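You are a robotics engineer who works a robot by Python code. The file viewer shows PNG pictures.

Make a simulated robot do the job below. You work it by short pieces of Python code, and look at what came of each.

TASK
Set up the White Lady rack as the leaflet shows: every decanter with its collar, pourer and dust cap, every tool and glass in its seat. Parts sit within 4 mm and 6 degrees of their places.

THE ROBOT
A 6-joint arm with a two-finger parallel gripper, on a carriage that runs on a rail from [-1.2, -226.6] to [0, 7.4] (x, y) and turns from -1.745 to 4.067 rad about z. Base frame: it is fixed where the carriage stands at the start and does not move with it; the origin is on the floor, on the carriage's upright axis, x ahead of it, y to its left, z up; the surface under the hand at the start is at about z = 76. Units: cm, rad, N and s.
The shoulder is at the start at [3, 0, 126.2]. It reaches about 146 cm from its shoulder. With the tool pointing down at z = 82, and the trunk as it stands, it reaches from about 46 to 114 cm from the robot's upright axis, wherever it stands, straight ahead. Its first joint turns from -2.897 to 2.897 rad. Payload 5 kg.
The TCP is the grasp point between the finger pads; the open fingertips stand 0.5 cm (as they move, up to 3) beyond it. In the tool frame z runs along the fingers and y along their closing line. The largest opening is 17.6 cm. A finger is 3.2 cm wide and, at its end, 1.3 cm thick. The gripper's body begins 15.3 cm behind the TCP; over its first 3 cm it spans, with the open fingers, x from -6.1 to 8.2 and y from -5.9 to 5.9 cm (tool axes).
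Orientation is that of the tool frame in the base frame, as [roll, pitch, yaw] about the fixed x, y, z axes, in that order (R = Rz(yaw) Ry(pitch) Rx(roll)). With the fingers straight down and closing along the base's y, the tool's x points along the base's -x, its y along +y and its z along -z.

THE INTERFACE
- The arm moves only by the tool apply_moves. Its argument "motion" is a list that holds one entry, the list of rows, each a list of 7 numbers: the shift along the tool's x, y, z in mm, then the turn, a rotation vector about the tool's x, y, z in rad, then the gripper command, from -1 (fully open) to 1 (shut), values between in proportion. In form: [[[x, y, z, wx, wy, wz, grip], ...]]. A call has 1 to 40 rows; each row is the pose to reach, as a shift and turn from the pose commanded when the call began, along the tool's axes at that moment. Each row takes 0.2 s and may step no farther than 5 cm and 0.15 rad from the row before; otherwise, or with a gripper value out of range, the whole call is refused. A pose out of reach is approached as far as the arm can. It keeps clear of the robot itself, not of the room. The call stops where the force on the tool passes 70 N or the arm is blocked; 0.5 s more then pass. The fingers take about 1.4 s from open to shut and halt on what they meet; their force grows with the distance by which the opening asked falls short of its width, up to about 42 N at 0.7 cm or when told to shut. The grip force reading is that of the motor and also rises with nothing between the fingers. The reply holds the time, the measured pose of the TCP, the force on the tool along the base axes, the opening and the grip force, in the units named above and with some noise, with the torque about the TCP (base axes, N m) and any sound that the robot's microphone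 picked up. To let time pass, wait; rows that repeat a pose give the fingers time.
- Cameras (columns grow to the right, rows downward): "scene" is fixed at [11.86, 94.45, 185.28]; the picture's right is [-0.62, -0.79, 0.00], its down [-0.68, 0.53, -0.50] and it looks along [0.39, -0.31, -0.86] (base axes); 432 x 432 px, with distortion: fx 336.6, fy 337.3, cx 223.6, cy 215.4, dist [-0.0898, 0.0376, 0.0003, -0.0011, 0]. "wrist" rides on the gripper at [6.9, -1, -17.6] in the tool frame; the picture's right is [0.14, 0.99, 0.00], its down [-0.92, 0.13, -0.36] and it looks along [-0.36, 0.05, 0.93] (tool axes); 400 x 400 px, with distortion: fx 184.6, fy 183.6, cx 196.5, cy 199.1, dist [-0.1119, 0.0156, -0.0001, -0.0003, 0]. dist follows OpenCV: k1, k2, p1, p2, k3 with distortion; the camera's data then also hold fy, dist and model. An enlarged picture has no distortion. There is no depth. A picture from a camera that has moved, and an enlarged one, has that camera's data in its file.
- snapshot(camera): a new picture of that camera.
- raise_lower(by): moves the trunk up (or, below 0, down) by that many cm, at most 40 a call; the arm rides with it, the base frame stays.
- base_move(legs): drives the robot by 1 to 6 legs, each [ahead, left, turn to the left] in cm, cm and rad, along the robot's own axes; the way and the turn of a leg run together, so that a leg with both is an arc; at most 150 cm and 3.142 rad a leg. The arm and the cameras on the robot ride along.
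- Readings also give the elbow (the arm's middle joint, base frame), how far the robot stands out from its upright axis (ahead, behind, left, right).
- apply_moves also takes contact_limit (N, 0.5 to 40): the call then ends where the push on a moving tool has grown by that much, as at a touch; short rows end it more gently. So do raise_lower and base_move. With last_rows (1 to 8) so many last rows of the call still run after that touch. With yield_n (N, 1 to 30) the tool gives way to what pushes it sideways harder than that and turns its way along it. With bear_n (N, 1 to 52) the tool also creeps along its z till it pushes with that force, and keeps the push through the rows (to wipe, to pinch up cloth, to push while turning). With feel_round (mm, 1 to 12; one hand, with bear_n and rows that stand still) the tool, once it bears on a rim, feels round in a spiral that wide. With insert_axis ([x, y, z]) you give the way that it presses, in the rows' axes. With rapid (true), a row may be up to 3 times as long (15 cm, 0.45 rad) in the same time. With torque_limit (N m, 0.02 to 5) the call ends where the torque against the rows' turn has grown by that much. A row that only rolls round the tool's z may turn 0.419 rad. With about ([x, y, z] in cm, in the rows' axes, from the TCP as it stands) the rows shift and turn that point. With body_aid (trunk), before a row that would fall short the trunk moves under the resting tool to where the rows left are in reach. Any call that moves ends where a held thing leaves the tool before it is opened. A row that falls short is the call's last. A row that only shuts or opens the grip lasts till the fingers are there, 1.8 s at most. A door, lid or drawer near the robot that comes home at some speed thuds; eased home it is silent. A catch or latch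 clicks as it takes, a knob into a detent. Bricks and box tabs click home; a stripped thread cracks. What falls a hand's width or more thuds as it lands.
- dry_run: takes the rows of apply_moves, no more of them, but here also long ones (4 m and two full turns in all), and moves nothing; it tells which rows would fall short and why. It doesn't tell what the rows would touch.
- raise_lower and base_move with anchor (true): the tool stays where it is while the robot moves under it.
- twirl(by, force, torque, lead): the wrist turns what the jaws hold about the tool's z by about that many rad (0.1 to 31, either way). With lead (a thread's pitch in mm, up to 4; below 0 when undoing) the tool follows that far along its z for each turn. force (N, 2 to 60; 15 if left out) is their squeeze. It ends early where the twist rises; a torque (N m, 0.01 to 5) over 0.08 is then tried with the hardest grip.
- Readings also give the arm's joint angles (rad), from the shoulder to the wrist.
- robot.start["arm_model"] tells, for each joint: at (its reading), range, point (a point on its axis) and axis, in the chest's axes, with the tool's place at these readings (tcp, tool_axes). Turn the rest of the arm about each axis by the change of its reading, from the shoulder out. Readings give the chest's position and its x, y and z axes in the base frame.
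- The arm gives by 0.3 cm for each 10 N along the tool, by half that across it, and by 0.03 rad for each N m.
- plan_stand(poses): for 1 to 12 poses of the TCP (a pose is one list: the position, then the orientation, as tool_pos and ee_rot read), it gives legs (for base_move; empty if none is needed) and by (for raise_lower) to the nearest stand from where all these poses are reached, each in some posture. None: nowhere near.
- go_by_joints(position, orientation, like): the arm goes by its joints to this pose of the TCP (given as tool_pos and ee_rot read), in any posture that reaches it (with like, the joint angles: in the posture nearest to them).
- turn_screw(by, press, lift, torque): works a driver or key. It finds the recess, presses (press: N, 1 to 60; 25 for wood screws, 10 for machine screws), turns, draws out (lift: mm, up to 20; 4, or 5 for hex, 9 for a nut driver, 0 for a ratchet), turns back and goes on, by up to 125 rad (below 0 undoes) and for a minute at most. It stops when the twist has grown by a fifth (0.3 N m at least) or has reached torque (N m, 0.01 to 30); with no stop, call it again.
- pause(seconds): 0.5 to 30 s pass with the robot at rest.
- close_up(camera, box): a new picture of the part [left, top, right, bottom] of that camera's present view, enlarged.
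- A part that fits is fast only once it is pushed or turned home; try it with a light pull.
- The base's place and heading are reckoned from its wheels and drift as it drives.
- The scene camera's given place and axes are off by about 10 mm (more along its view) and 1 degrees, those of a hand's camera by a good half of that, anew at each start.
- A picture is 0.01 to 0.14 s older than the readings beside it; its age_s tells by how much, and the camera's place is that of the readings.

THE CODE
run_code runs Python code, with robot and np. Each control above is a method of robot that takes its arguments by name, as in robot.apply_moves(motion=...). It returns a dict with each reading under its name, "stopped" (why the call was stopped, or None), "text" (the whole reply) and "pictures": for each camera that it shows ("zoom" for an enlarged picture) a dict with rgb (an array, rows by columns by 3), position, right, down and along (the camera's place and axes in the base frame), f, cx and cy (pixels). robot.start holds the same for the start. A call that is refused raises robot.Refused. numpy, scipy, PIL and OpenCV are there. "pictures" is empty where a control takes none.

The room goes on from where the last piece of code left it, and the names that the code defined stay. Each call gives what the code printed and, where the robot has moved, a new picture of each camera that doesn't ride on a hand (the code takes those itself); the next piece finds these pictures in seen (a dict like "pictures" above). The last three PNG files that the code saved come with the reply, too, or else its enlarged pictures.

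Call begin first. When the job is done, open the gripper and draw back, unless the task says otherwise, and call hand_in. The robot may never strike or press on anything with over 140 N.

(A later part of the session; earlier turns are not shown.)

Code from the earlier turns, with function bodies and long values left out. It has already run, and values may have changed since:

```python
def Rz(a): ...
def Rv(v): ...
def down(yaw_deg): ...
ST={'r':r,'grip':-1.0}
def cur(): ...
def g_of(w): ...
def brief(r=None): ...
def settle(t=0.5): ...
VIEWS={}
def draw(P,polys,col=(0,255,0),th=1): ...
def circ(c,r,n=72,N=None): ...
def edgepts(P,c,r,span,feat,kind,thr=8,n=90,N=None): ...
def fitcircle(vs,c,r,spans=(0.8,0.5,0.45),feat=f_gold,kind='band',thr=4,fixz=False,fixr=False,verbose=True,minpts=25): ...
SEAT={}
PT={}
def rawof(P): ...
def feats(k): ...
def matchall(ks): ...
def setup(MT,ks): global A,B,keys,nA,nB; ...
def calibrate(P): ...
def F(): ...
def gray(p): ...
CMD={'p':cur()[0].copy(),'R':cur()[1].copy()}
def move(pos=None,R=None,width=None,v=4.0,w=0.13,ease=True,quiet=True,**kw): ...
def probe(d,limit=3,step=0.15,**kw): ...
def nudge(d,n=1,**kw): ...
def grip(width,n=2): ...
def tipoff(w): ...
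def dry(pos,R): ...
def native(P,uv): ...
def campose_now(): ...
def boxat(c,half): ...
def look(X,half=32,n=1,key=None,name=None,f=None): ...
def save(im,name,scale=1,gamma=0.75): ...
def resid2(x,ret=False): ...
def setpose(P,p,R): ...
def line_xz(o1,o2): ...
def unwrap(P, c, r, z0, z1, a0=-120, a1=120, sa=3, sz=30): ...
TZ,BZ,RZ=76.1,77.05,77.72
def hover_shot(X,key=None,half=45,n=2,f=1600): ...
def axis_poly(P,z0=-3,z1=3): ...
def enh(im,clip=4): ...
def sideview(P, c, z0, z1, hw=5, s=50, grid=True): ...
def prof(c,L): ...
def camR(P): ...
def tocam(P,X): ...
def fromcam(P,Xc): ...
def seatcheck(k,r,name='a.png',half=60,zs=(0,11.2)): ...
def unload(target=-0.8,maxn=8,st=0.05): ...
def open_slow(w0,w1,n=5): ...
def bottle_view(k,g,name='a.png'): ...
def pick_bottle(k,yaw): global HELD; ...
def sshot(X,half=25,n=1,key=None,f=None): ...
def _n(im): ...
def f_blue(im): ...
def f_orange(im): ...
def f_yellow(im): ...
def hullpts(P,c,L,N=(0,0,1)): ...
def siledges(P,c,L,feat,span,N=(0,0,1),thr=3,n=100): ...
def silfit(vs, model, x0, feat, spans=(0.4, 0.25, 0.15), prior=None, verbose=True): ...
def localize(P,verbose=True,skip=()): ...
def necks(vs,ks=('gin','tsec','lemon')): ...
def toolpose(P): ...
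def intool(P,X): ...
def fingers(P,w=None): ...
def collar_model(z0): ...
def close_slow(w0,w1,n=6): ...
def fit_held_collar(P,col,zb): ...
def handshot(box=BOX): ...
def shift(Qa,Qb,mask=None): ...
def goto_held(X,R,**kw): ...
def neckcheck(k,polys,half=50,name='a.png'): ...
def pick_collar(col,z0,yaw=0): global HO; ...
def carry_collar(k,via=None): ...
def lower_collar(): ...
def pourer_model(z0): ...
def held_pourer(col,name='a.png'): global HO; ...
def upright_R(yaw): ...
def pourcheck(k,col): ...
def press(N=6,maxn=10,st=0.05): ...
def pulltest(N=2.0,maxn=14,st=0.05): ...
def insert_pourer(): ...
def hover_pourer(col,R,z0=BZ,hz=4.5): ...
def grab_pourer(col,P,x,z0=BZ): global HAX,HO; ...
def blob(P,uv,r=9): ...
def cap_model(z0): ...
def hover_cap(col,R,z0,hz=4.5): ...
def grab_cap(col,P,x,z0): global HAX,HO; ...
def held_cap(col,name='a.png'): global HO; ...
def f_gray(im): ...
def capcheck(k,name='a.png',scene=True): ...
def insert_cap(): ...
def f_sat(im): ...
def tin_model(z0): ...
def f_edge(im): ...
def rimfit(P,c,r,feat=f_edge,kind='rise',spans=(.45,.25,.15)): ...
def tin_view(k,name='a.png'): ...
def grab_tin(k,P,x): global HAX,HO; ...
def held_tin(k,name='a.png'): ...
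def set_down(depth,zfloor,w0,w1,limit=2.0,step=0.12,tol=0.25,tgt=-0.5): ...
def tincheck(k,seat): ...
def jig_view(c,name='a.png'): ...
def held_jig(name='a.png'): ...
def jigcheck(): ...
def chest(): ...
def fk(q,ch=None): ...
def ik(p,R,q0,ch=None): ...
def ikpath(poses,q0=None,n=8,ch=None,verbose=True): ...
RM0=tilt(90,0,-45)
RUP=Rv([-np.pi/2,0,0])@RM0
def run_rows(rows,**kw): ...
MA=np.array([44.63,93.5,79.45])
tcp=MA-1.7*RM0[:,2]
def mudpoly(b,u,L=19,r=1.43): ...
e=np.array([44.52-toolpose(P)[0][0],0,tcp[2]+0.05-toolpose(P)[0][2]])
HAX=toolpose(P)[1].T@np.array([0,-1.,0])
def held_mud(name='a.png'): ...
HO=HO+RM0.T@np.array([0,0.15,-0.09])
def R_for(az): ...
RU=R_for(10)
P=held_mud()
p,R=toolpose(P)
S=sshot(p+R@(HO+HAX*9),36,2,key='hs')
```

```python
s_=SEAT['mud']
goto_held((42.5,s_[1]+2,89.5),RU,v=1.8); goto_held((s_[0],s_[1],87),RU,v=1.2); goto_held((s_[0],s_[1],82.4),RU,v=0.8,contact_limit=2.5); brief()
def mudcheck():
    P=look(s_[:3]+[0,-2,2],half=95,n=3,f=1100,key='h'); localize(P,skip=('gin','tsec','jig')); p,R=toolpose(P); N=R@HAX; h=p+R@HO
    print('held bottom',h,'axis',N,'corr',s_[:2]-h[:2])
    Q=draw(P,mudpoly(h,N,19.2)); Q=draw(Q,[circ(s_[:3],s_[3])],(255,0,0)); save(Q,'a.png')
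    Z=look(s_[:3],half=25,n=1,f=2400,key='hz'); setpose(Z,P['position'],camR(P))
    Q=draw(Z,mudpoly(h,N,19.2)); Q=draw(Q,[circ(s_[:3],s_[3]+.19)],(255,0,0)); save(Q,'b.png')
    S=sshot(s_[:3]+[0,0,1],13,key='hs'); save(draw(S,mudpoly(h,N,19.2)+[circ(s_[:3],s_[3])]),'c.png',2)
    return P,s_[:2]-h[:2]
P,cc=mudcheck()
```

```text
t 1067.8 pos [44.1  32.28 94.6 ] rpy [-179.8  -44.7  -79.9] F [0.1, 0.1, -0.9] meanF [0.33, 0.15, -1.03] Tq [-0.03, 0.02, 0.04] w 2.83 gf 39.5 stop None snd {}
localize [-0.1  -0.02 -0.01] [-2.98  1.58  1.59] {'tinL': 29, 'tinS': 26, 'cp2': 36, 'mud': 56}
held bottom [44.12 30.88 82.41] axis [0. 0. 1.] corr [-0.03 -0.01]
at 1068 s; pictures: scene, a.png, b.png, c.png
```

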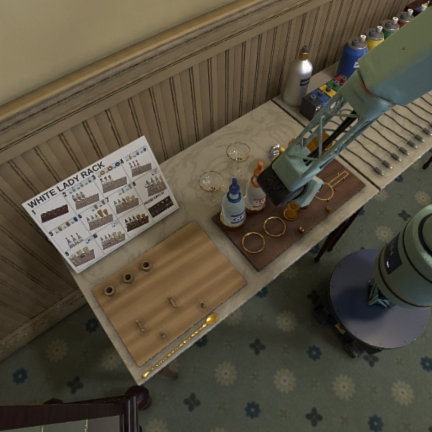

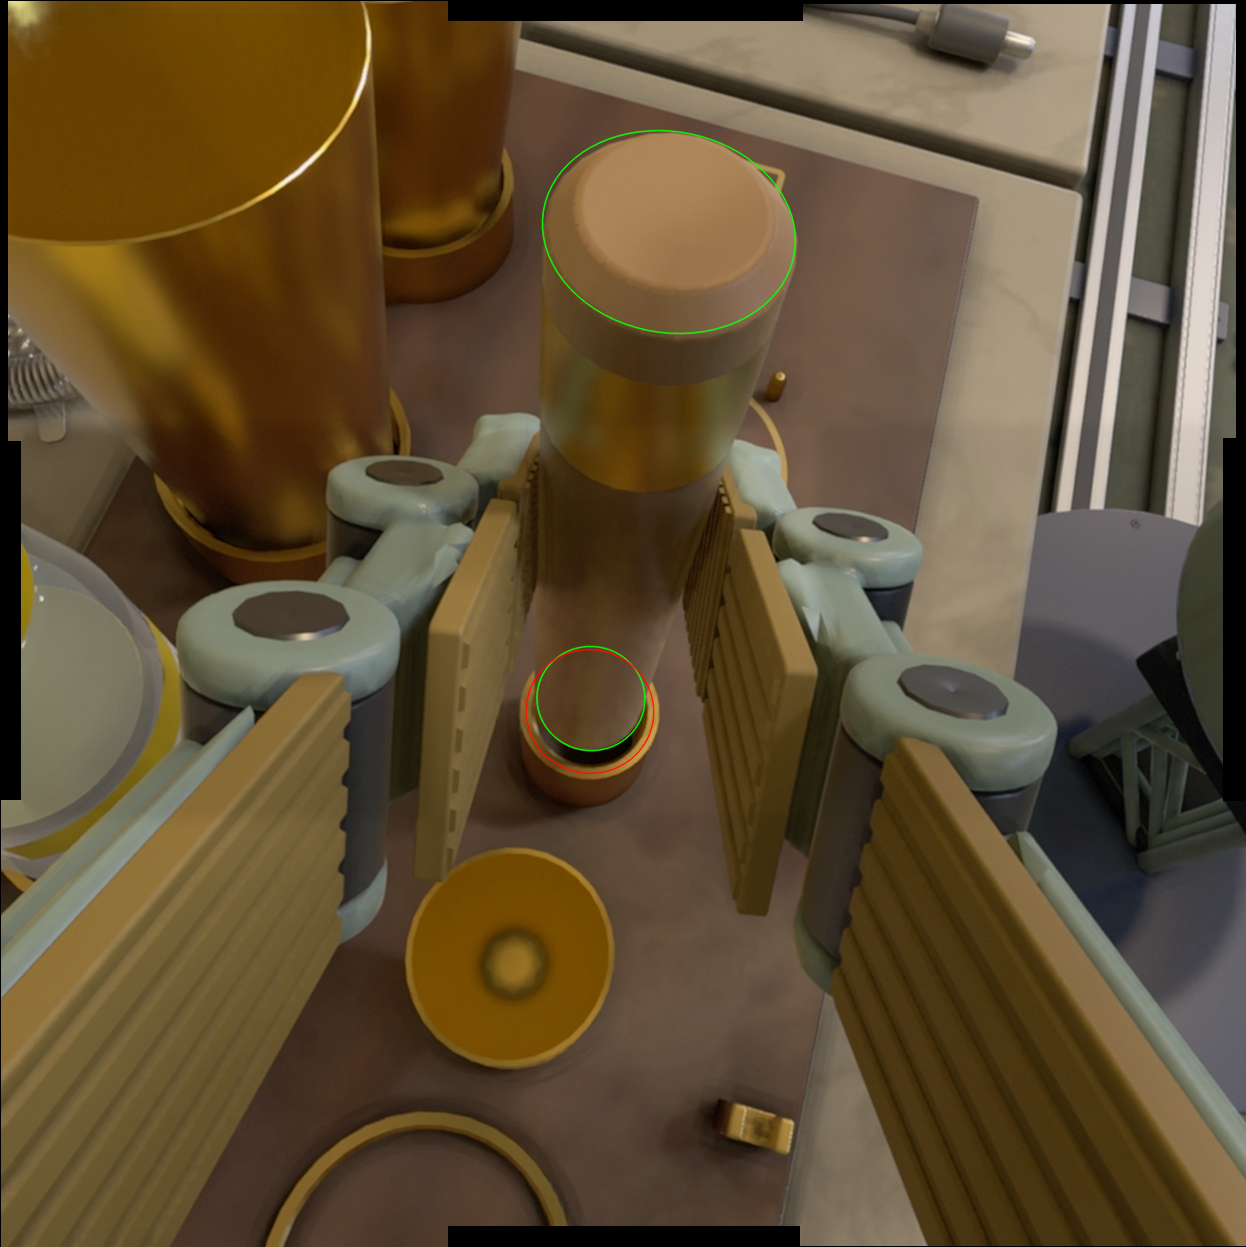

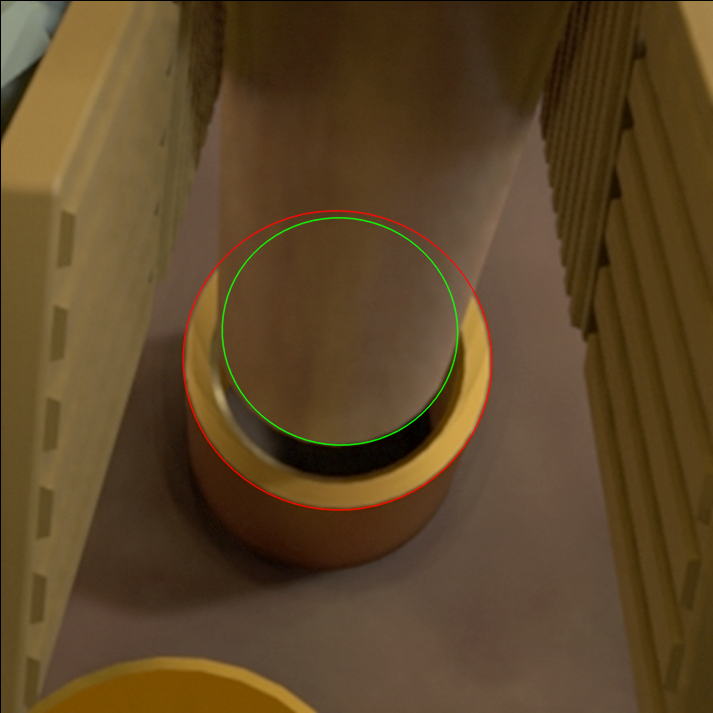

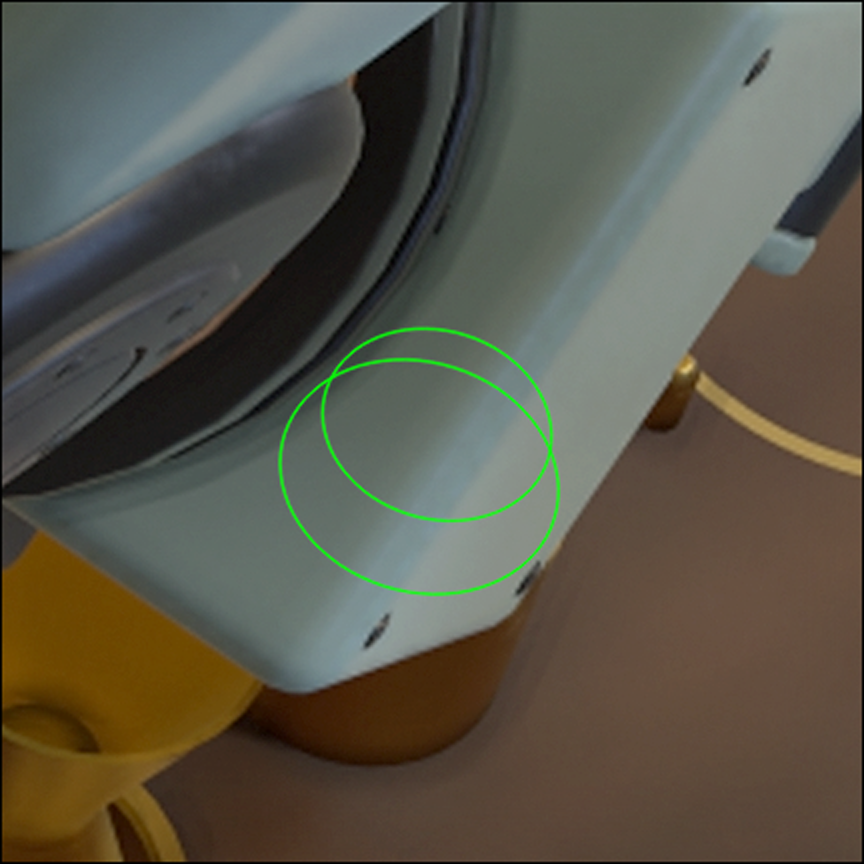

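```python
r=probe((0,0,-5.2),2.5,0.13); print(r['stopped']); brief(); print((cur()[0]+cur()[1]@HO))
P,cc=mudcheck()
```

```text
stopped in row 11: the force on the tool changed by as much as was asked; the commanded pose now lies on the row's line, as far along as the tool got
t 1070.9 pos [43.97 32.15 93.48] rpy [-179.9  -44.7  -79.8] F [0.0, 0.8, -0.7] meanF [-0.02, -0.03, -0.46] Tq [0.03, 0.02, 0.01] w 2.83 gf 39.4 stop None snd {}
[44.23 30.82 81.24]
localize [ 0.01 -0.02  0.  ] [-2.86  2.    1.1 ] {'tinL': 34, 'tinS': 25, 'cp2': 31, 'mud': 56, 'strn': 16}
held bottom [44.14 30.78 81.25] axis [ 0. -0.  1.] corr [-0.05  0.08]
at 1071 s; pictures: scene, a.png, b.png, c.png
```

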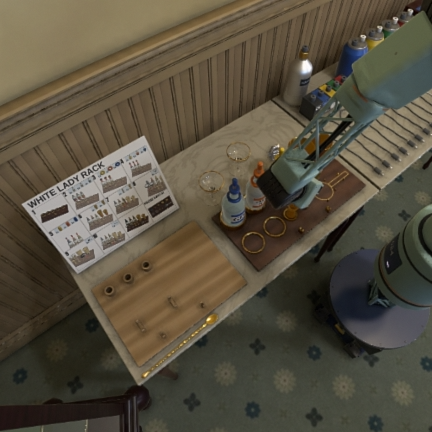

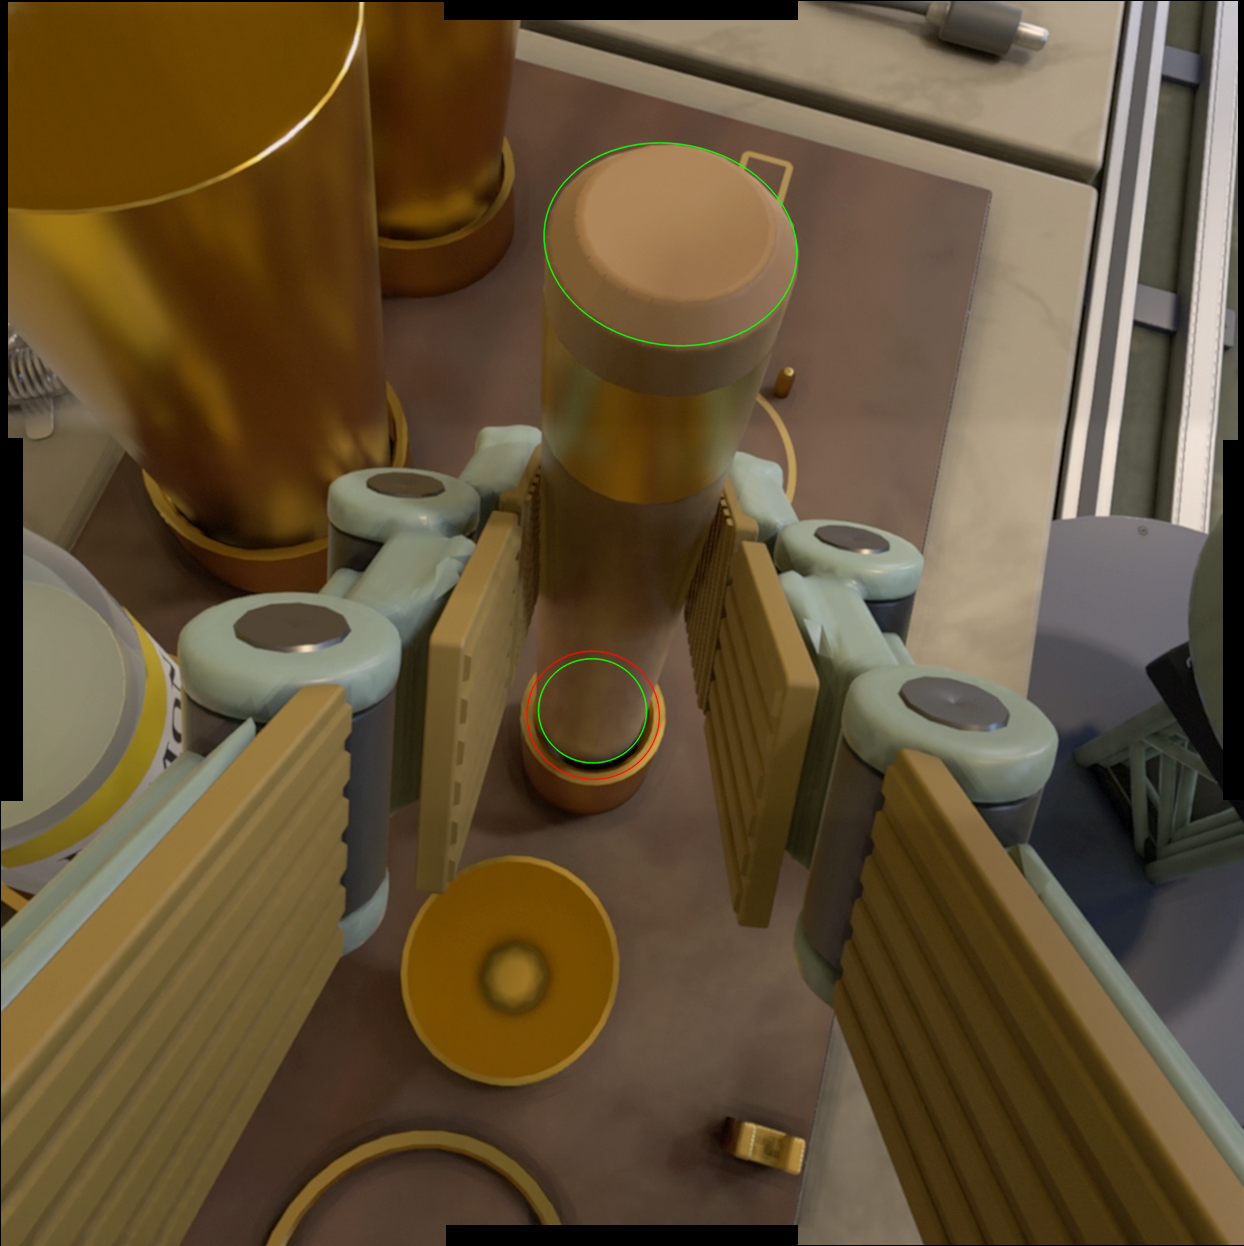

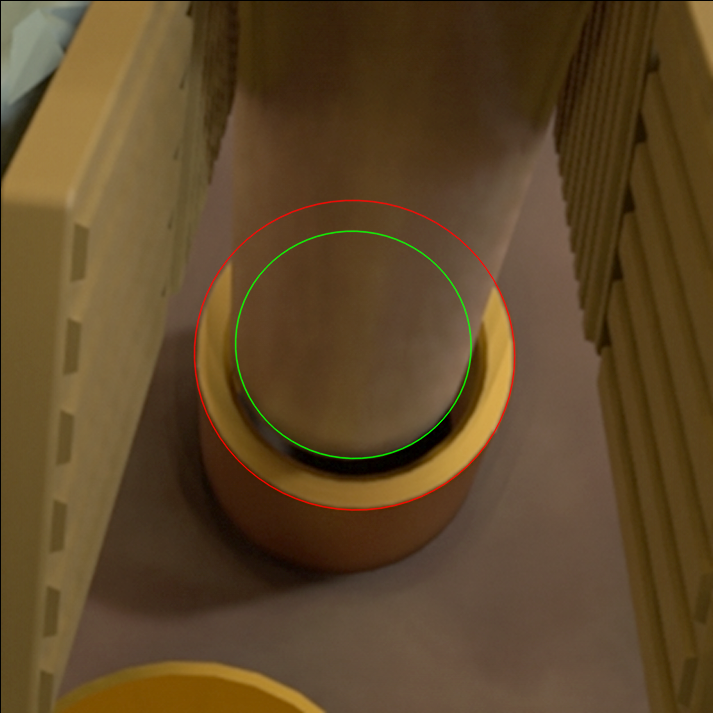

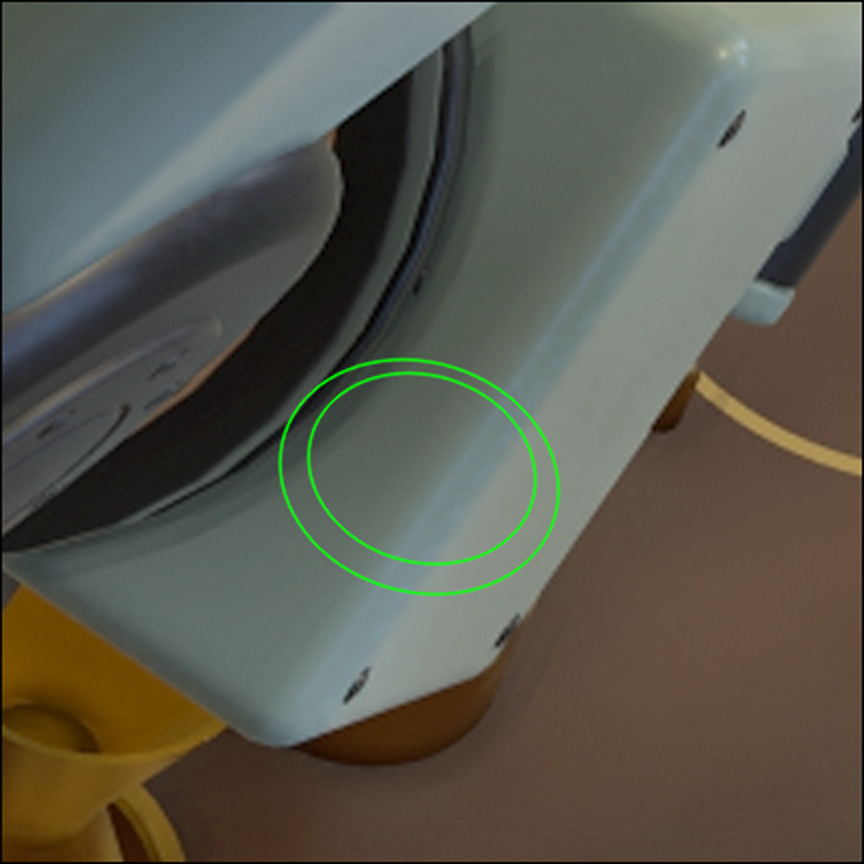

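```python
nudge((-0.06,0.12,0))
r=probe((0,0,-4.0),2.5,0.11); print(r['stopped']); brief(); print((cur()[0]+cur()[1]@HO))
P,cc=mudcheck()
```

```text
stopped in row 36: the force on the tool changed by as much as was asked; the commanded pose now lies on the row's line, as far along as the tool got
t 1080.2 pos [43.8  32.28 89.83] rpy [-179.8  -44.8  -79.9] F [0.8, -0.1, -0.3] meanF [0.09, -0.43, 0.27] Tq [-0.03, 0.01, -0.01] w 2.83 gf 40.1 stop None snd {}
[44.08 30.93 77.59]
localize [ 0.05 -0.03 -0.03] [-0.35  2.05  0.68] {'tinL': 46, 'tinS': 26, 'mud': 42, 'strn': 21}
held bottom [44.02 30.94 77.59] axis [ 0. -0.  1.] corr [ 0.07 -0.08]
at 1080 s; pictures: scene, a.png, b.png, c.png
```

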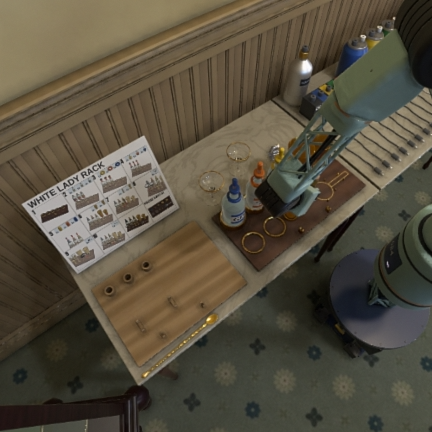

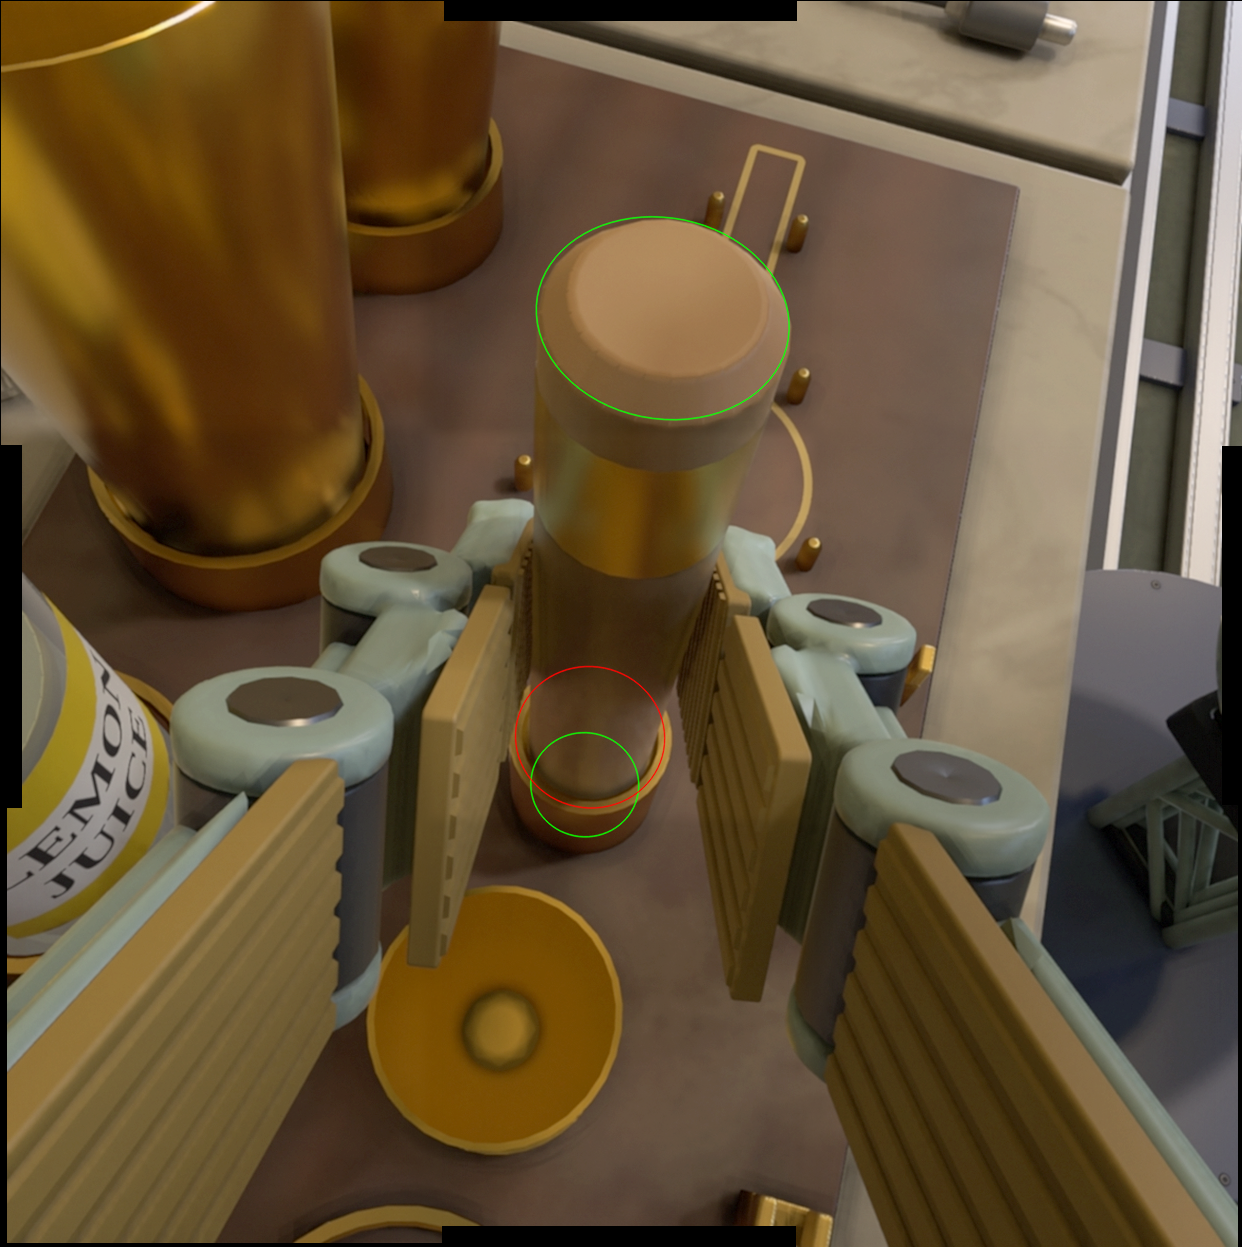

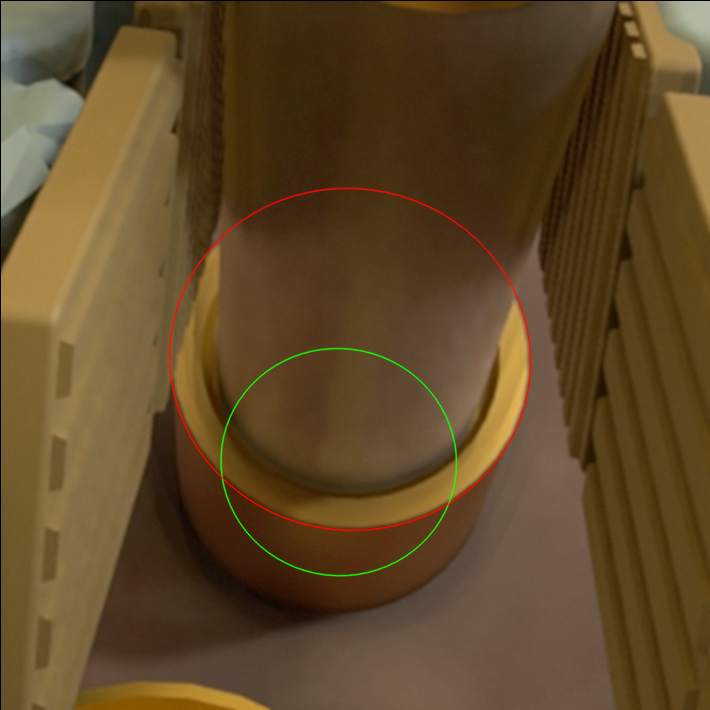

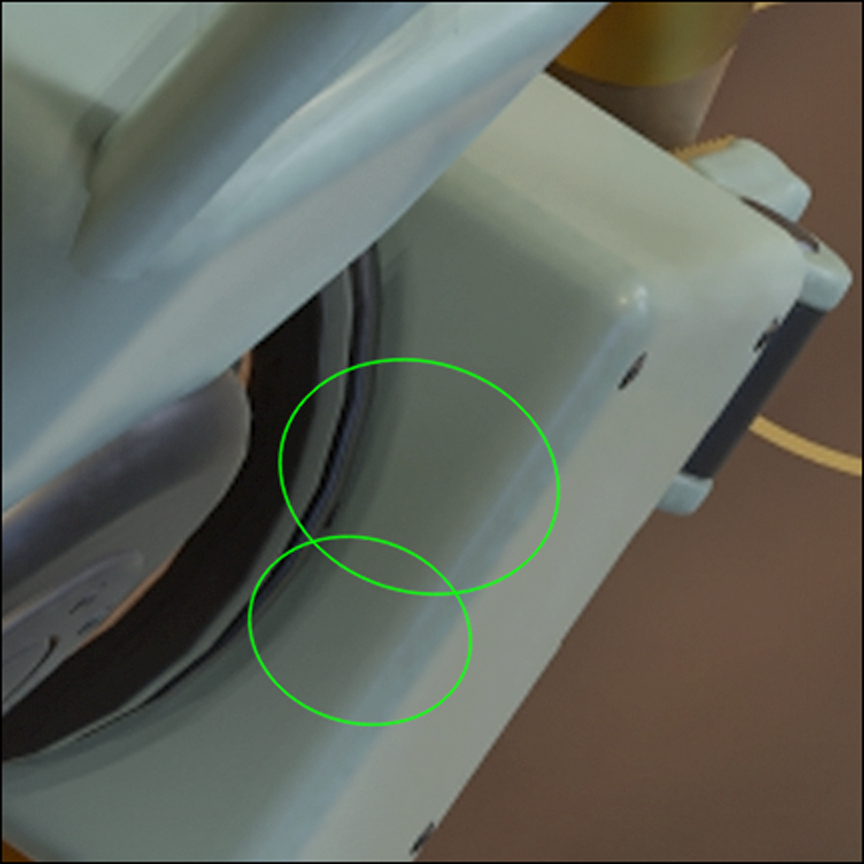

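```python
open_slow(2.7,4.8); brief()
move(CMD['p']-9*CMD['R'][:,2],v=1.2); move((41,52,108),RU,v=2)
move((44,66,112),down(45),w=0.08); move((62,60,112),down(0),width=11.0)
CU={}
for k in('cp1','cp2'):
    CU[k]=fitcircle(['b0','b1','b2','c4','c5','c6','r0','r1'],PT[k],4.5,spans=(.35,.25),feat=f_sat,kind='band',thr=3)
c=CU['cp1']
save(np.hstack([sideview(VIEWS['p0'],c,74,89,5.5,45),sideview(draw(VIEWS['r1'],[circ((c[0],c[1],TZ+.15),3.4)]),c,70,85,5.5,45)]),'a.png',gamma=1)
S=sshot((46,40,87),40,2); save(S,'b.png')
```

```text
t 1082.4 pos [43.8  32.27 89.94] rpy [180.  -45.  -79.9] F [0.3, -0.6, -0.1] meanF [0.26, 0.19, -0.16] Tq [0.0, -0.01, -0.01] w 4.82 gf 0.1 stop None snd {}
[68.36 54.83 87.43  4.32] med res 0.018 band 0.24 [[0.02, 0.01, -0.01], [-0.01, -0.01, 0.01], [0.01, -0.01, -0.02], [0.0, -0.01, 0.01], [0.0, 0.0, 0.01], [0.02, -0.0, 0.02], [-0.05, 0.01, -0.0]]
[72.76 38.78 87.4   4.32] med res 0.014 band 0.25 [[0.0, -0.01, -0.01], [0.0, 0.02, -0.0], [-0.01, 0.0, 0.0], [0.0, -0.0, 0.01], [0.01, -0.0, -0.01], [0.01, -0.02, 0.02], [-0.03, 0.01, -0.0]]
at 1098 s; pictures: scene, a.png, b.png
```

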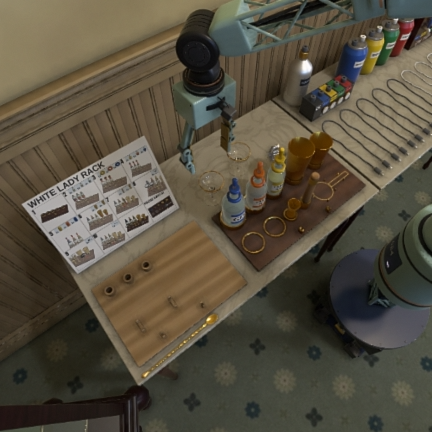

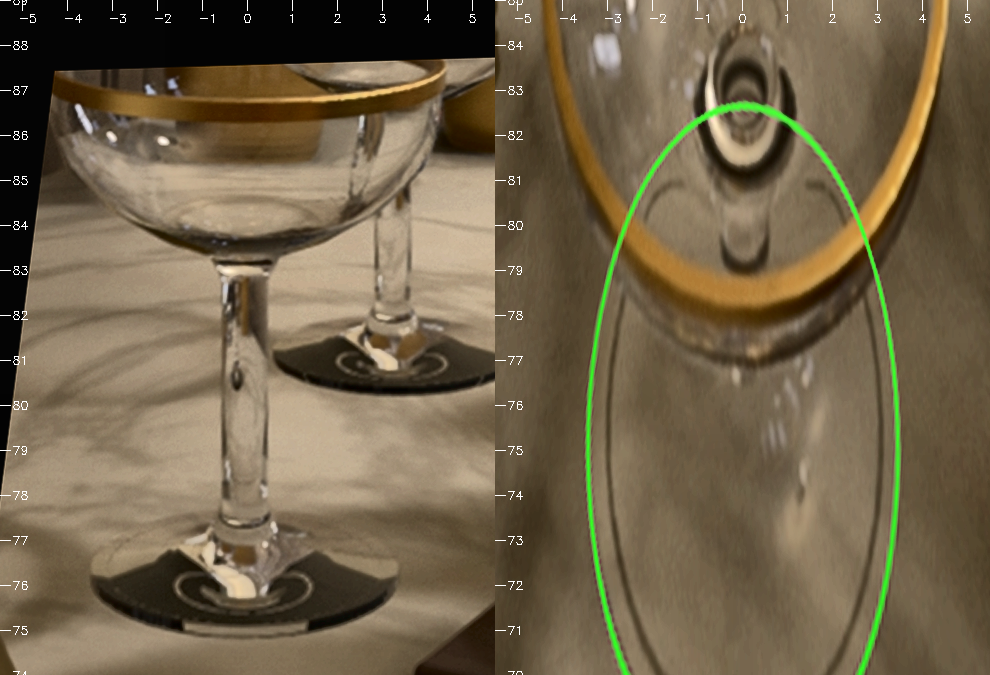

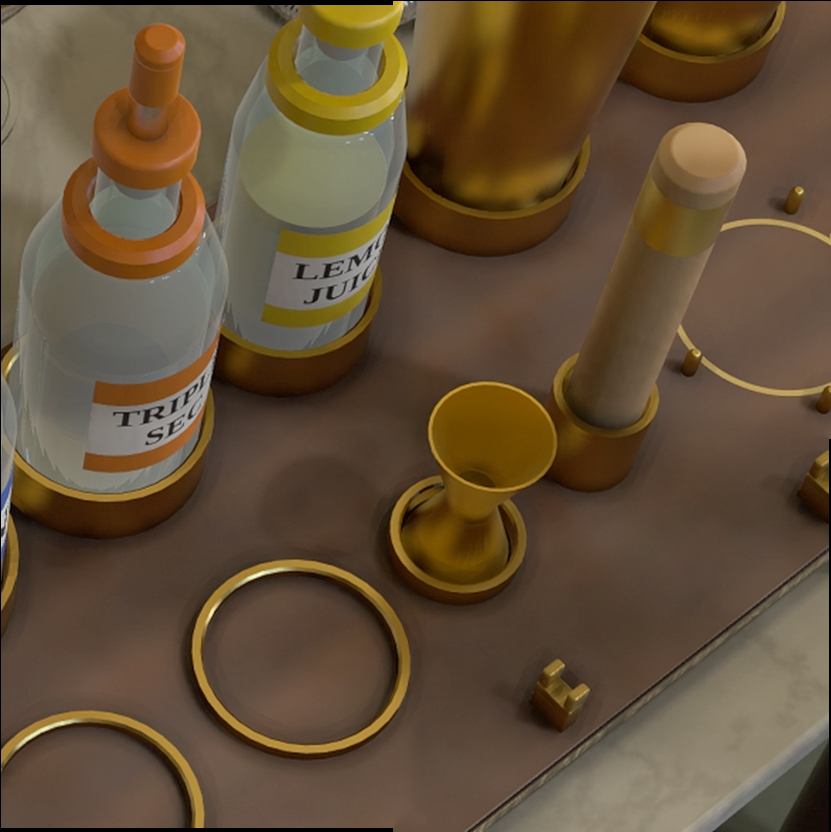

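```python
CH=11.32
def coupe_view(c,name='a.png'):
    P=look(np.array(c[:3])-[0,0,2],half=68,n=2,f=1100,key='h'); x=fitcircle([P],c[:3],4.32,spans=(.4,.25),feat=f_sat,kind='band',thr=1.5,fixz=True,minpts=15); print('in tool',intool(P,x[:3]))
    save(draw(P,[circ(x[:3],x[3]+.25),circ(x[:3]-[0,0,CH-.15],3.4)]+fingers(P)),name); return P,x
c=CU['cp1']
move((c[0],c[1],108),down(0),width=10.8); move((c[0],c[1],92.5),v=2,contact_limit=3); brief()
P,x=coupe_view(c)
```

```text
t 1106.5 pos [68.42 54.8  92.57] rpy [ 179.9    0.  -179.6] F [0.5, 0.2, 0.4] meanF [0.45, 0.26, -0.13] Tq [0.01, -0.01, 0.0] w 10.8 gf 0.0 stop None snd {}
[68.37 54.79 87.43  4.33] med res 0.008 band 0.24 [[-0.0, 0.0, 0.0]]
in tool [-0.02  0.01  5.14]
at 1107 s; pictures: scene, a.png
```

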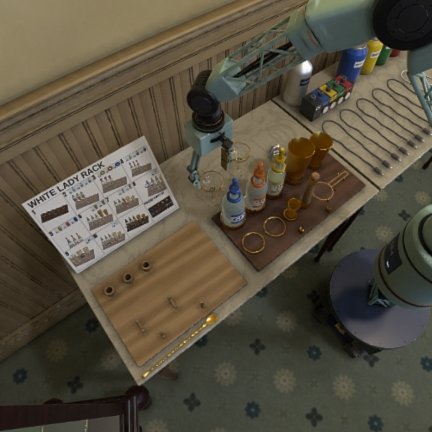

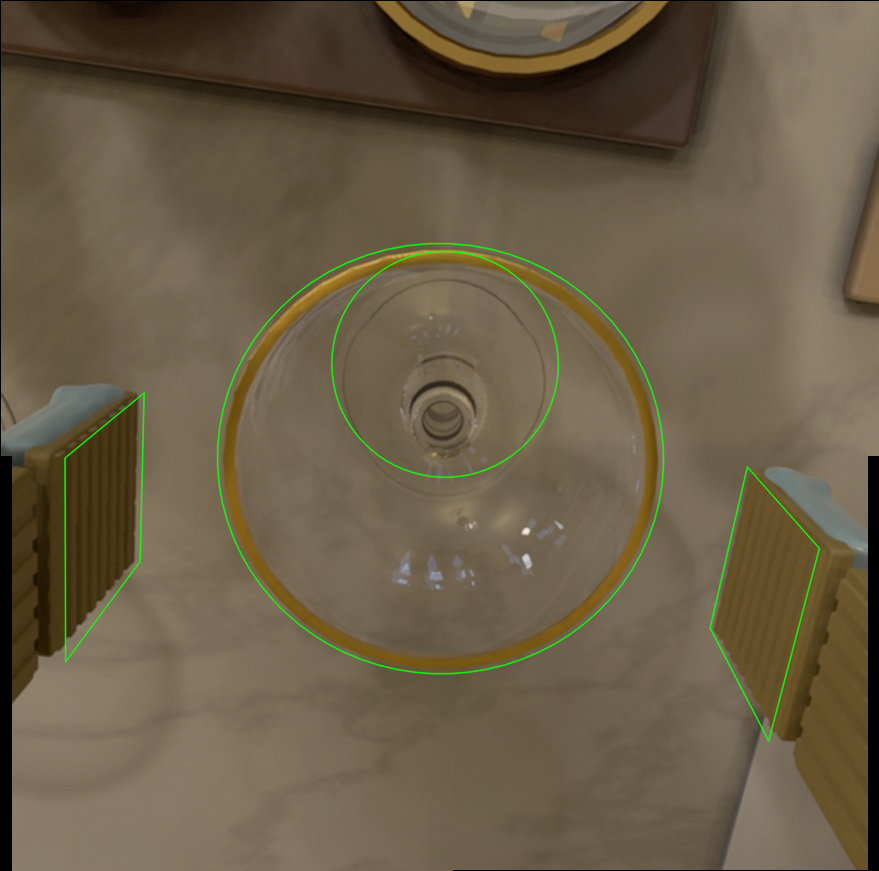

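```python
def close_seq(ws):
    rows=[[0,0,0,0,0,0,g_of(w)] for w in ws]; rows+=rows[-1:]; ST['grip']=g_of(ws[-1]); run_rows(rows)
def held_coupe(name='a.png'):
    tp,tR=cur(); P=look(tp+tR@(HO+HAX*9),half=72,n=2,f=1100,key='h'); p,R=toolpose(P); N=R@HAX; h=p+R@HO
    x=fitcircle([P],h+N*CH,4.32,spans=(.3,.25),feat=f_sat,kind='band',thr=1.5,fixz=True,minpts=15); print('rim moved',x[:3]-h-N*CH)
    save(draw(P,[circ(h+N*CH,4.6,N=N),circ(h+N*.15,3.4,N=N),circ(h+N*7.2,.9,N=N)]),name); return P
def grab_coupe(P,x):
    global HO,HAX
    move(CMD['p']+x[:3]+[0,0,0.55]-toolpose(P)[0],v=0.8,contact_limit=2.5); assert not ST['stop']
    for i in range(3):
        P,x=coupe_view(x,'b.png'); it=intool(P,x[:3])
        if abs(it[1]+.02)<0.07 or i==2: break
        nudge(CMD['R'][:,1]*(it[1]+.02))
    HO=intool(P,(x[0],x[1],TZ)); HAX=toolpose(P)[1].T@[0,0,1]
    close_seq([10.3,9.9,9.5,9.1,8.7,8.3]); brief()
    nudge((0,0,0.8),4); brief(); P=held_coupe(); settle(3); brief(); return held_coupe()
P=grab_coupe(P,x)
```

```text
[68.34 54.9  87.43  4.32] med res 0.01 band 0.24 [[-0.0, -0.0, -0.0]]
in tool [ 0.01 -0.03  0.48]
t 1112.0 pos [68.37 54.93 87.89] rpy [ 179.9    0.  -179.6] F [-0.3, 0.1, 0.0] meanF [-0.42, -0.36, -0.14] Tq [-0.01, -0.01, 0.01] w 8.63 gf 15.4 stop None snd {}
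t 1113.8 pos [68.44 54.93 88.62] rpy [ 179.9    0.  -179.6] F [-1.1, 0.1, -0.9] meanF [-0.09, -0.29, -1.46] Tq [0.01, -0.02, -0.01] w 8.63 gf 15.8 stop None snd {}
[68.41 54.92 88.19  4.31] med res 0.012 band 0.25 [[-0.0, -0.0, -0.0]]
rim moved [-0.    0.01  0.  ]
t 1116.8 pos [68.44 54.93 88.62] rpy [ 179.9    0.  -179.6] F [0.3, 0.0, -0.6] meanF [0.04, 0.03, -1.62] Tq [0.0, -0.01, -0.01] w 8.63 gf 15.9 stop None snd {}
[68.41 54.92 88.19  4.31] med res 0.013 band 0.23 [[-0.0, -0.0, -0.0]]
rim moved [0.   0.01 0.  ]
at 1117 s; pictures: scene, b.png, a.png
```

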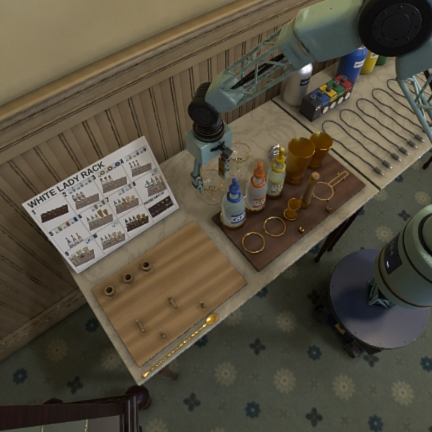

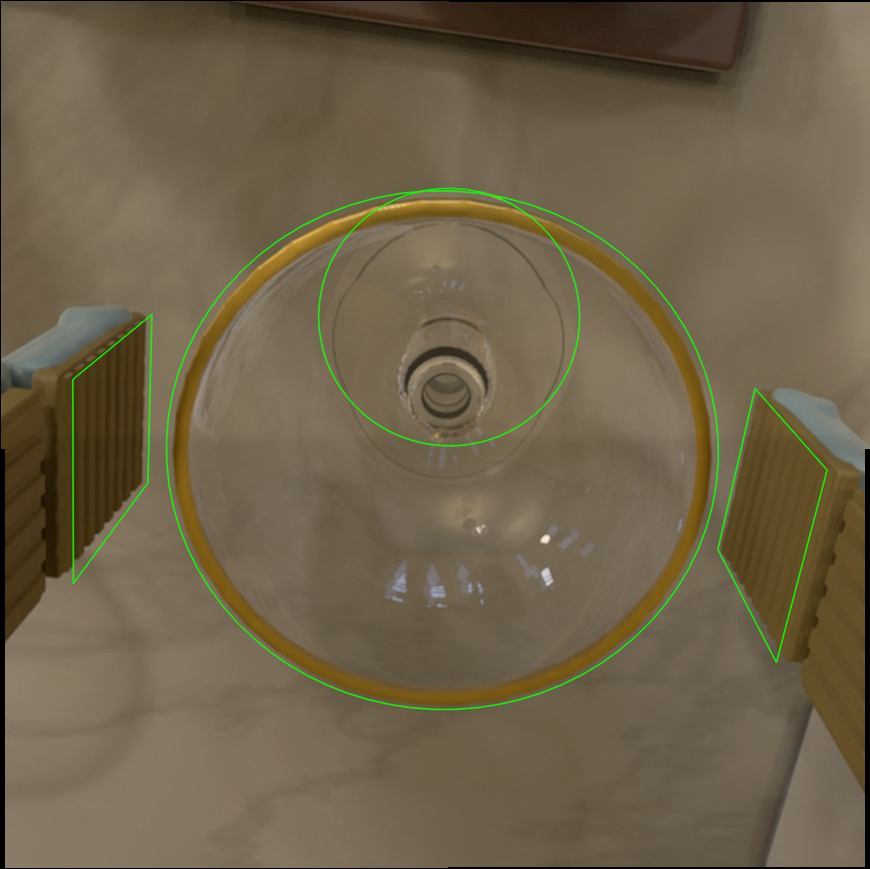

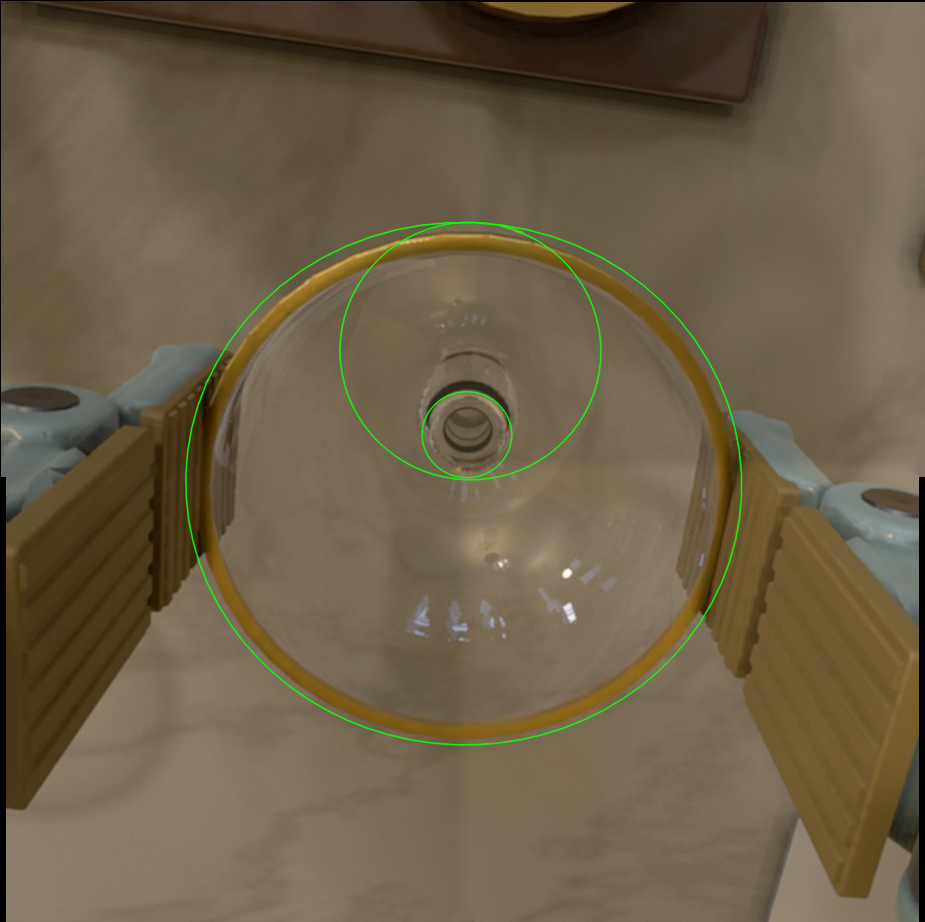

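```python
R=upright_R(0)
goto_held((68.4,55,79.5),R,v=0.8); goto_held((67,71,79.5),R,v=1.2,contact_limit=4); assert not ST['stop']
P=held_coupe(); brief()
goto_held((43.5,71,79.5),R,v=1.2,contact_limit=4); assert not ST['stop']
P=held_coupe(); brief()
s_=SEAT['cp1']
goto_held((s_[0],s_[1],79.0),R,v=1.2,contact_limit=3); assert not ST['stop']
def coupecheck(skip=()):
    P=look(s_[:3]+[0,0,3],half=110,n=3,f=900,key='h'); localize(P,skip=('gin','tsec','lemon','tinL','tinS','jig','mud')+tuple(skip)); p,R=toolpose(P); N=R@HAX; h=p+R@HO
    print('held bottom',h,'axis',N,'corr',s_[:2]-h[:2])
    Q=draw(P,[circ(h+N*CH,4.6,N=N),circ(h+N*.15,3.4,N=N),circ(h+N*7.2,.9,N=N)]); Q=draw(Q,[circ(v[:3],v[3]) for v in SEAT.values()],(255,0,0)); save(Q,'a.png')
    S=sshot(s_[:3]+[0,0,2],20,key='hs'); save(np.hstack([enh(S['rgb']),draw(S,[circ(h+N*.15,3.4,N=N),circ(h+N*CH,4.45,N=N)])['rgb']]),'b.png',1.7)
    return P,s_[:2]-h[:2]
P,cc=coupecheck(skip=('cp1',)); brief()
```

```text
[66.98 71.09 90.83  4.3 ] med res 0.012 band 0.23 [[0.0, -0.0, -0.0]]
rim moved [0.   0.01 0.  ]
t 1126.2 pos [67.03 71.09 91.29] rpy [179.9   0.  179.9] F [0.0, 0.0, -0.8] meanF [-0.01, 0.18, -1.23] Tq [-0.01, 0.01, 0.01] w 8.63 gf 15.7 stop None snd {}
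[43.56 71.04 90.81  4.3 ] med res 0.013 band 0.23 [[0.0, 0.0, -0.0]]
rim moved [0.   0.02 0.  ]
t 1137.1 pos [43.58 71.05 91.25] rpy [179.9   0.  179.9] F [-0.4, 0.5, -1.4] meanF [0.34, 0.39, -1.5] Tq [0.03, 0.01, 0.02] w 8.63 gf 15.7 stop None snd {}
localize [0.06 0.02 0.02] [ 0.01 -1.48  0.6 ] {'cp2': 59}
held bottom [44.3  55.63 79.11] axis [-0.  0.  1.] corr [-0.03 -0.2 ]
t 1144.6 pos [44.19 55.67 90.88] rpy [179.9   0.  179.9] F [0.7, -0.2, -1.8] meanF [-0.58, 0.14, -1.27] Tq [-0.05, 0.0, 0.02] w 8.63 gf 15.7 stop None snd {}
at 1145 s; pictures: scene, a.png, b.png
```

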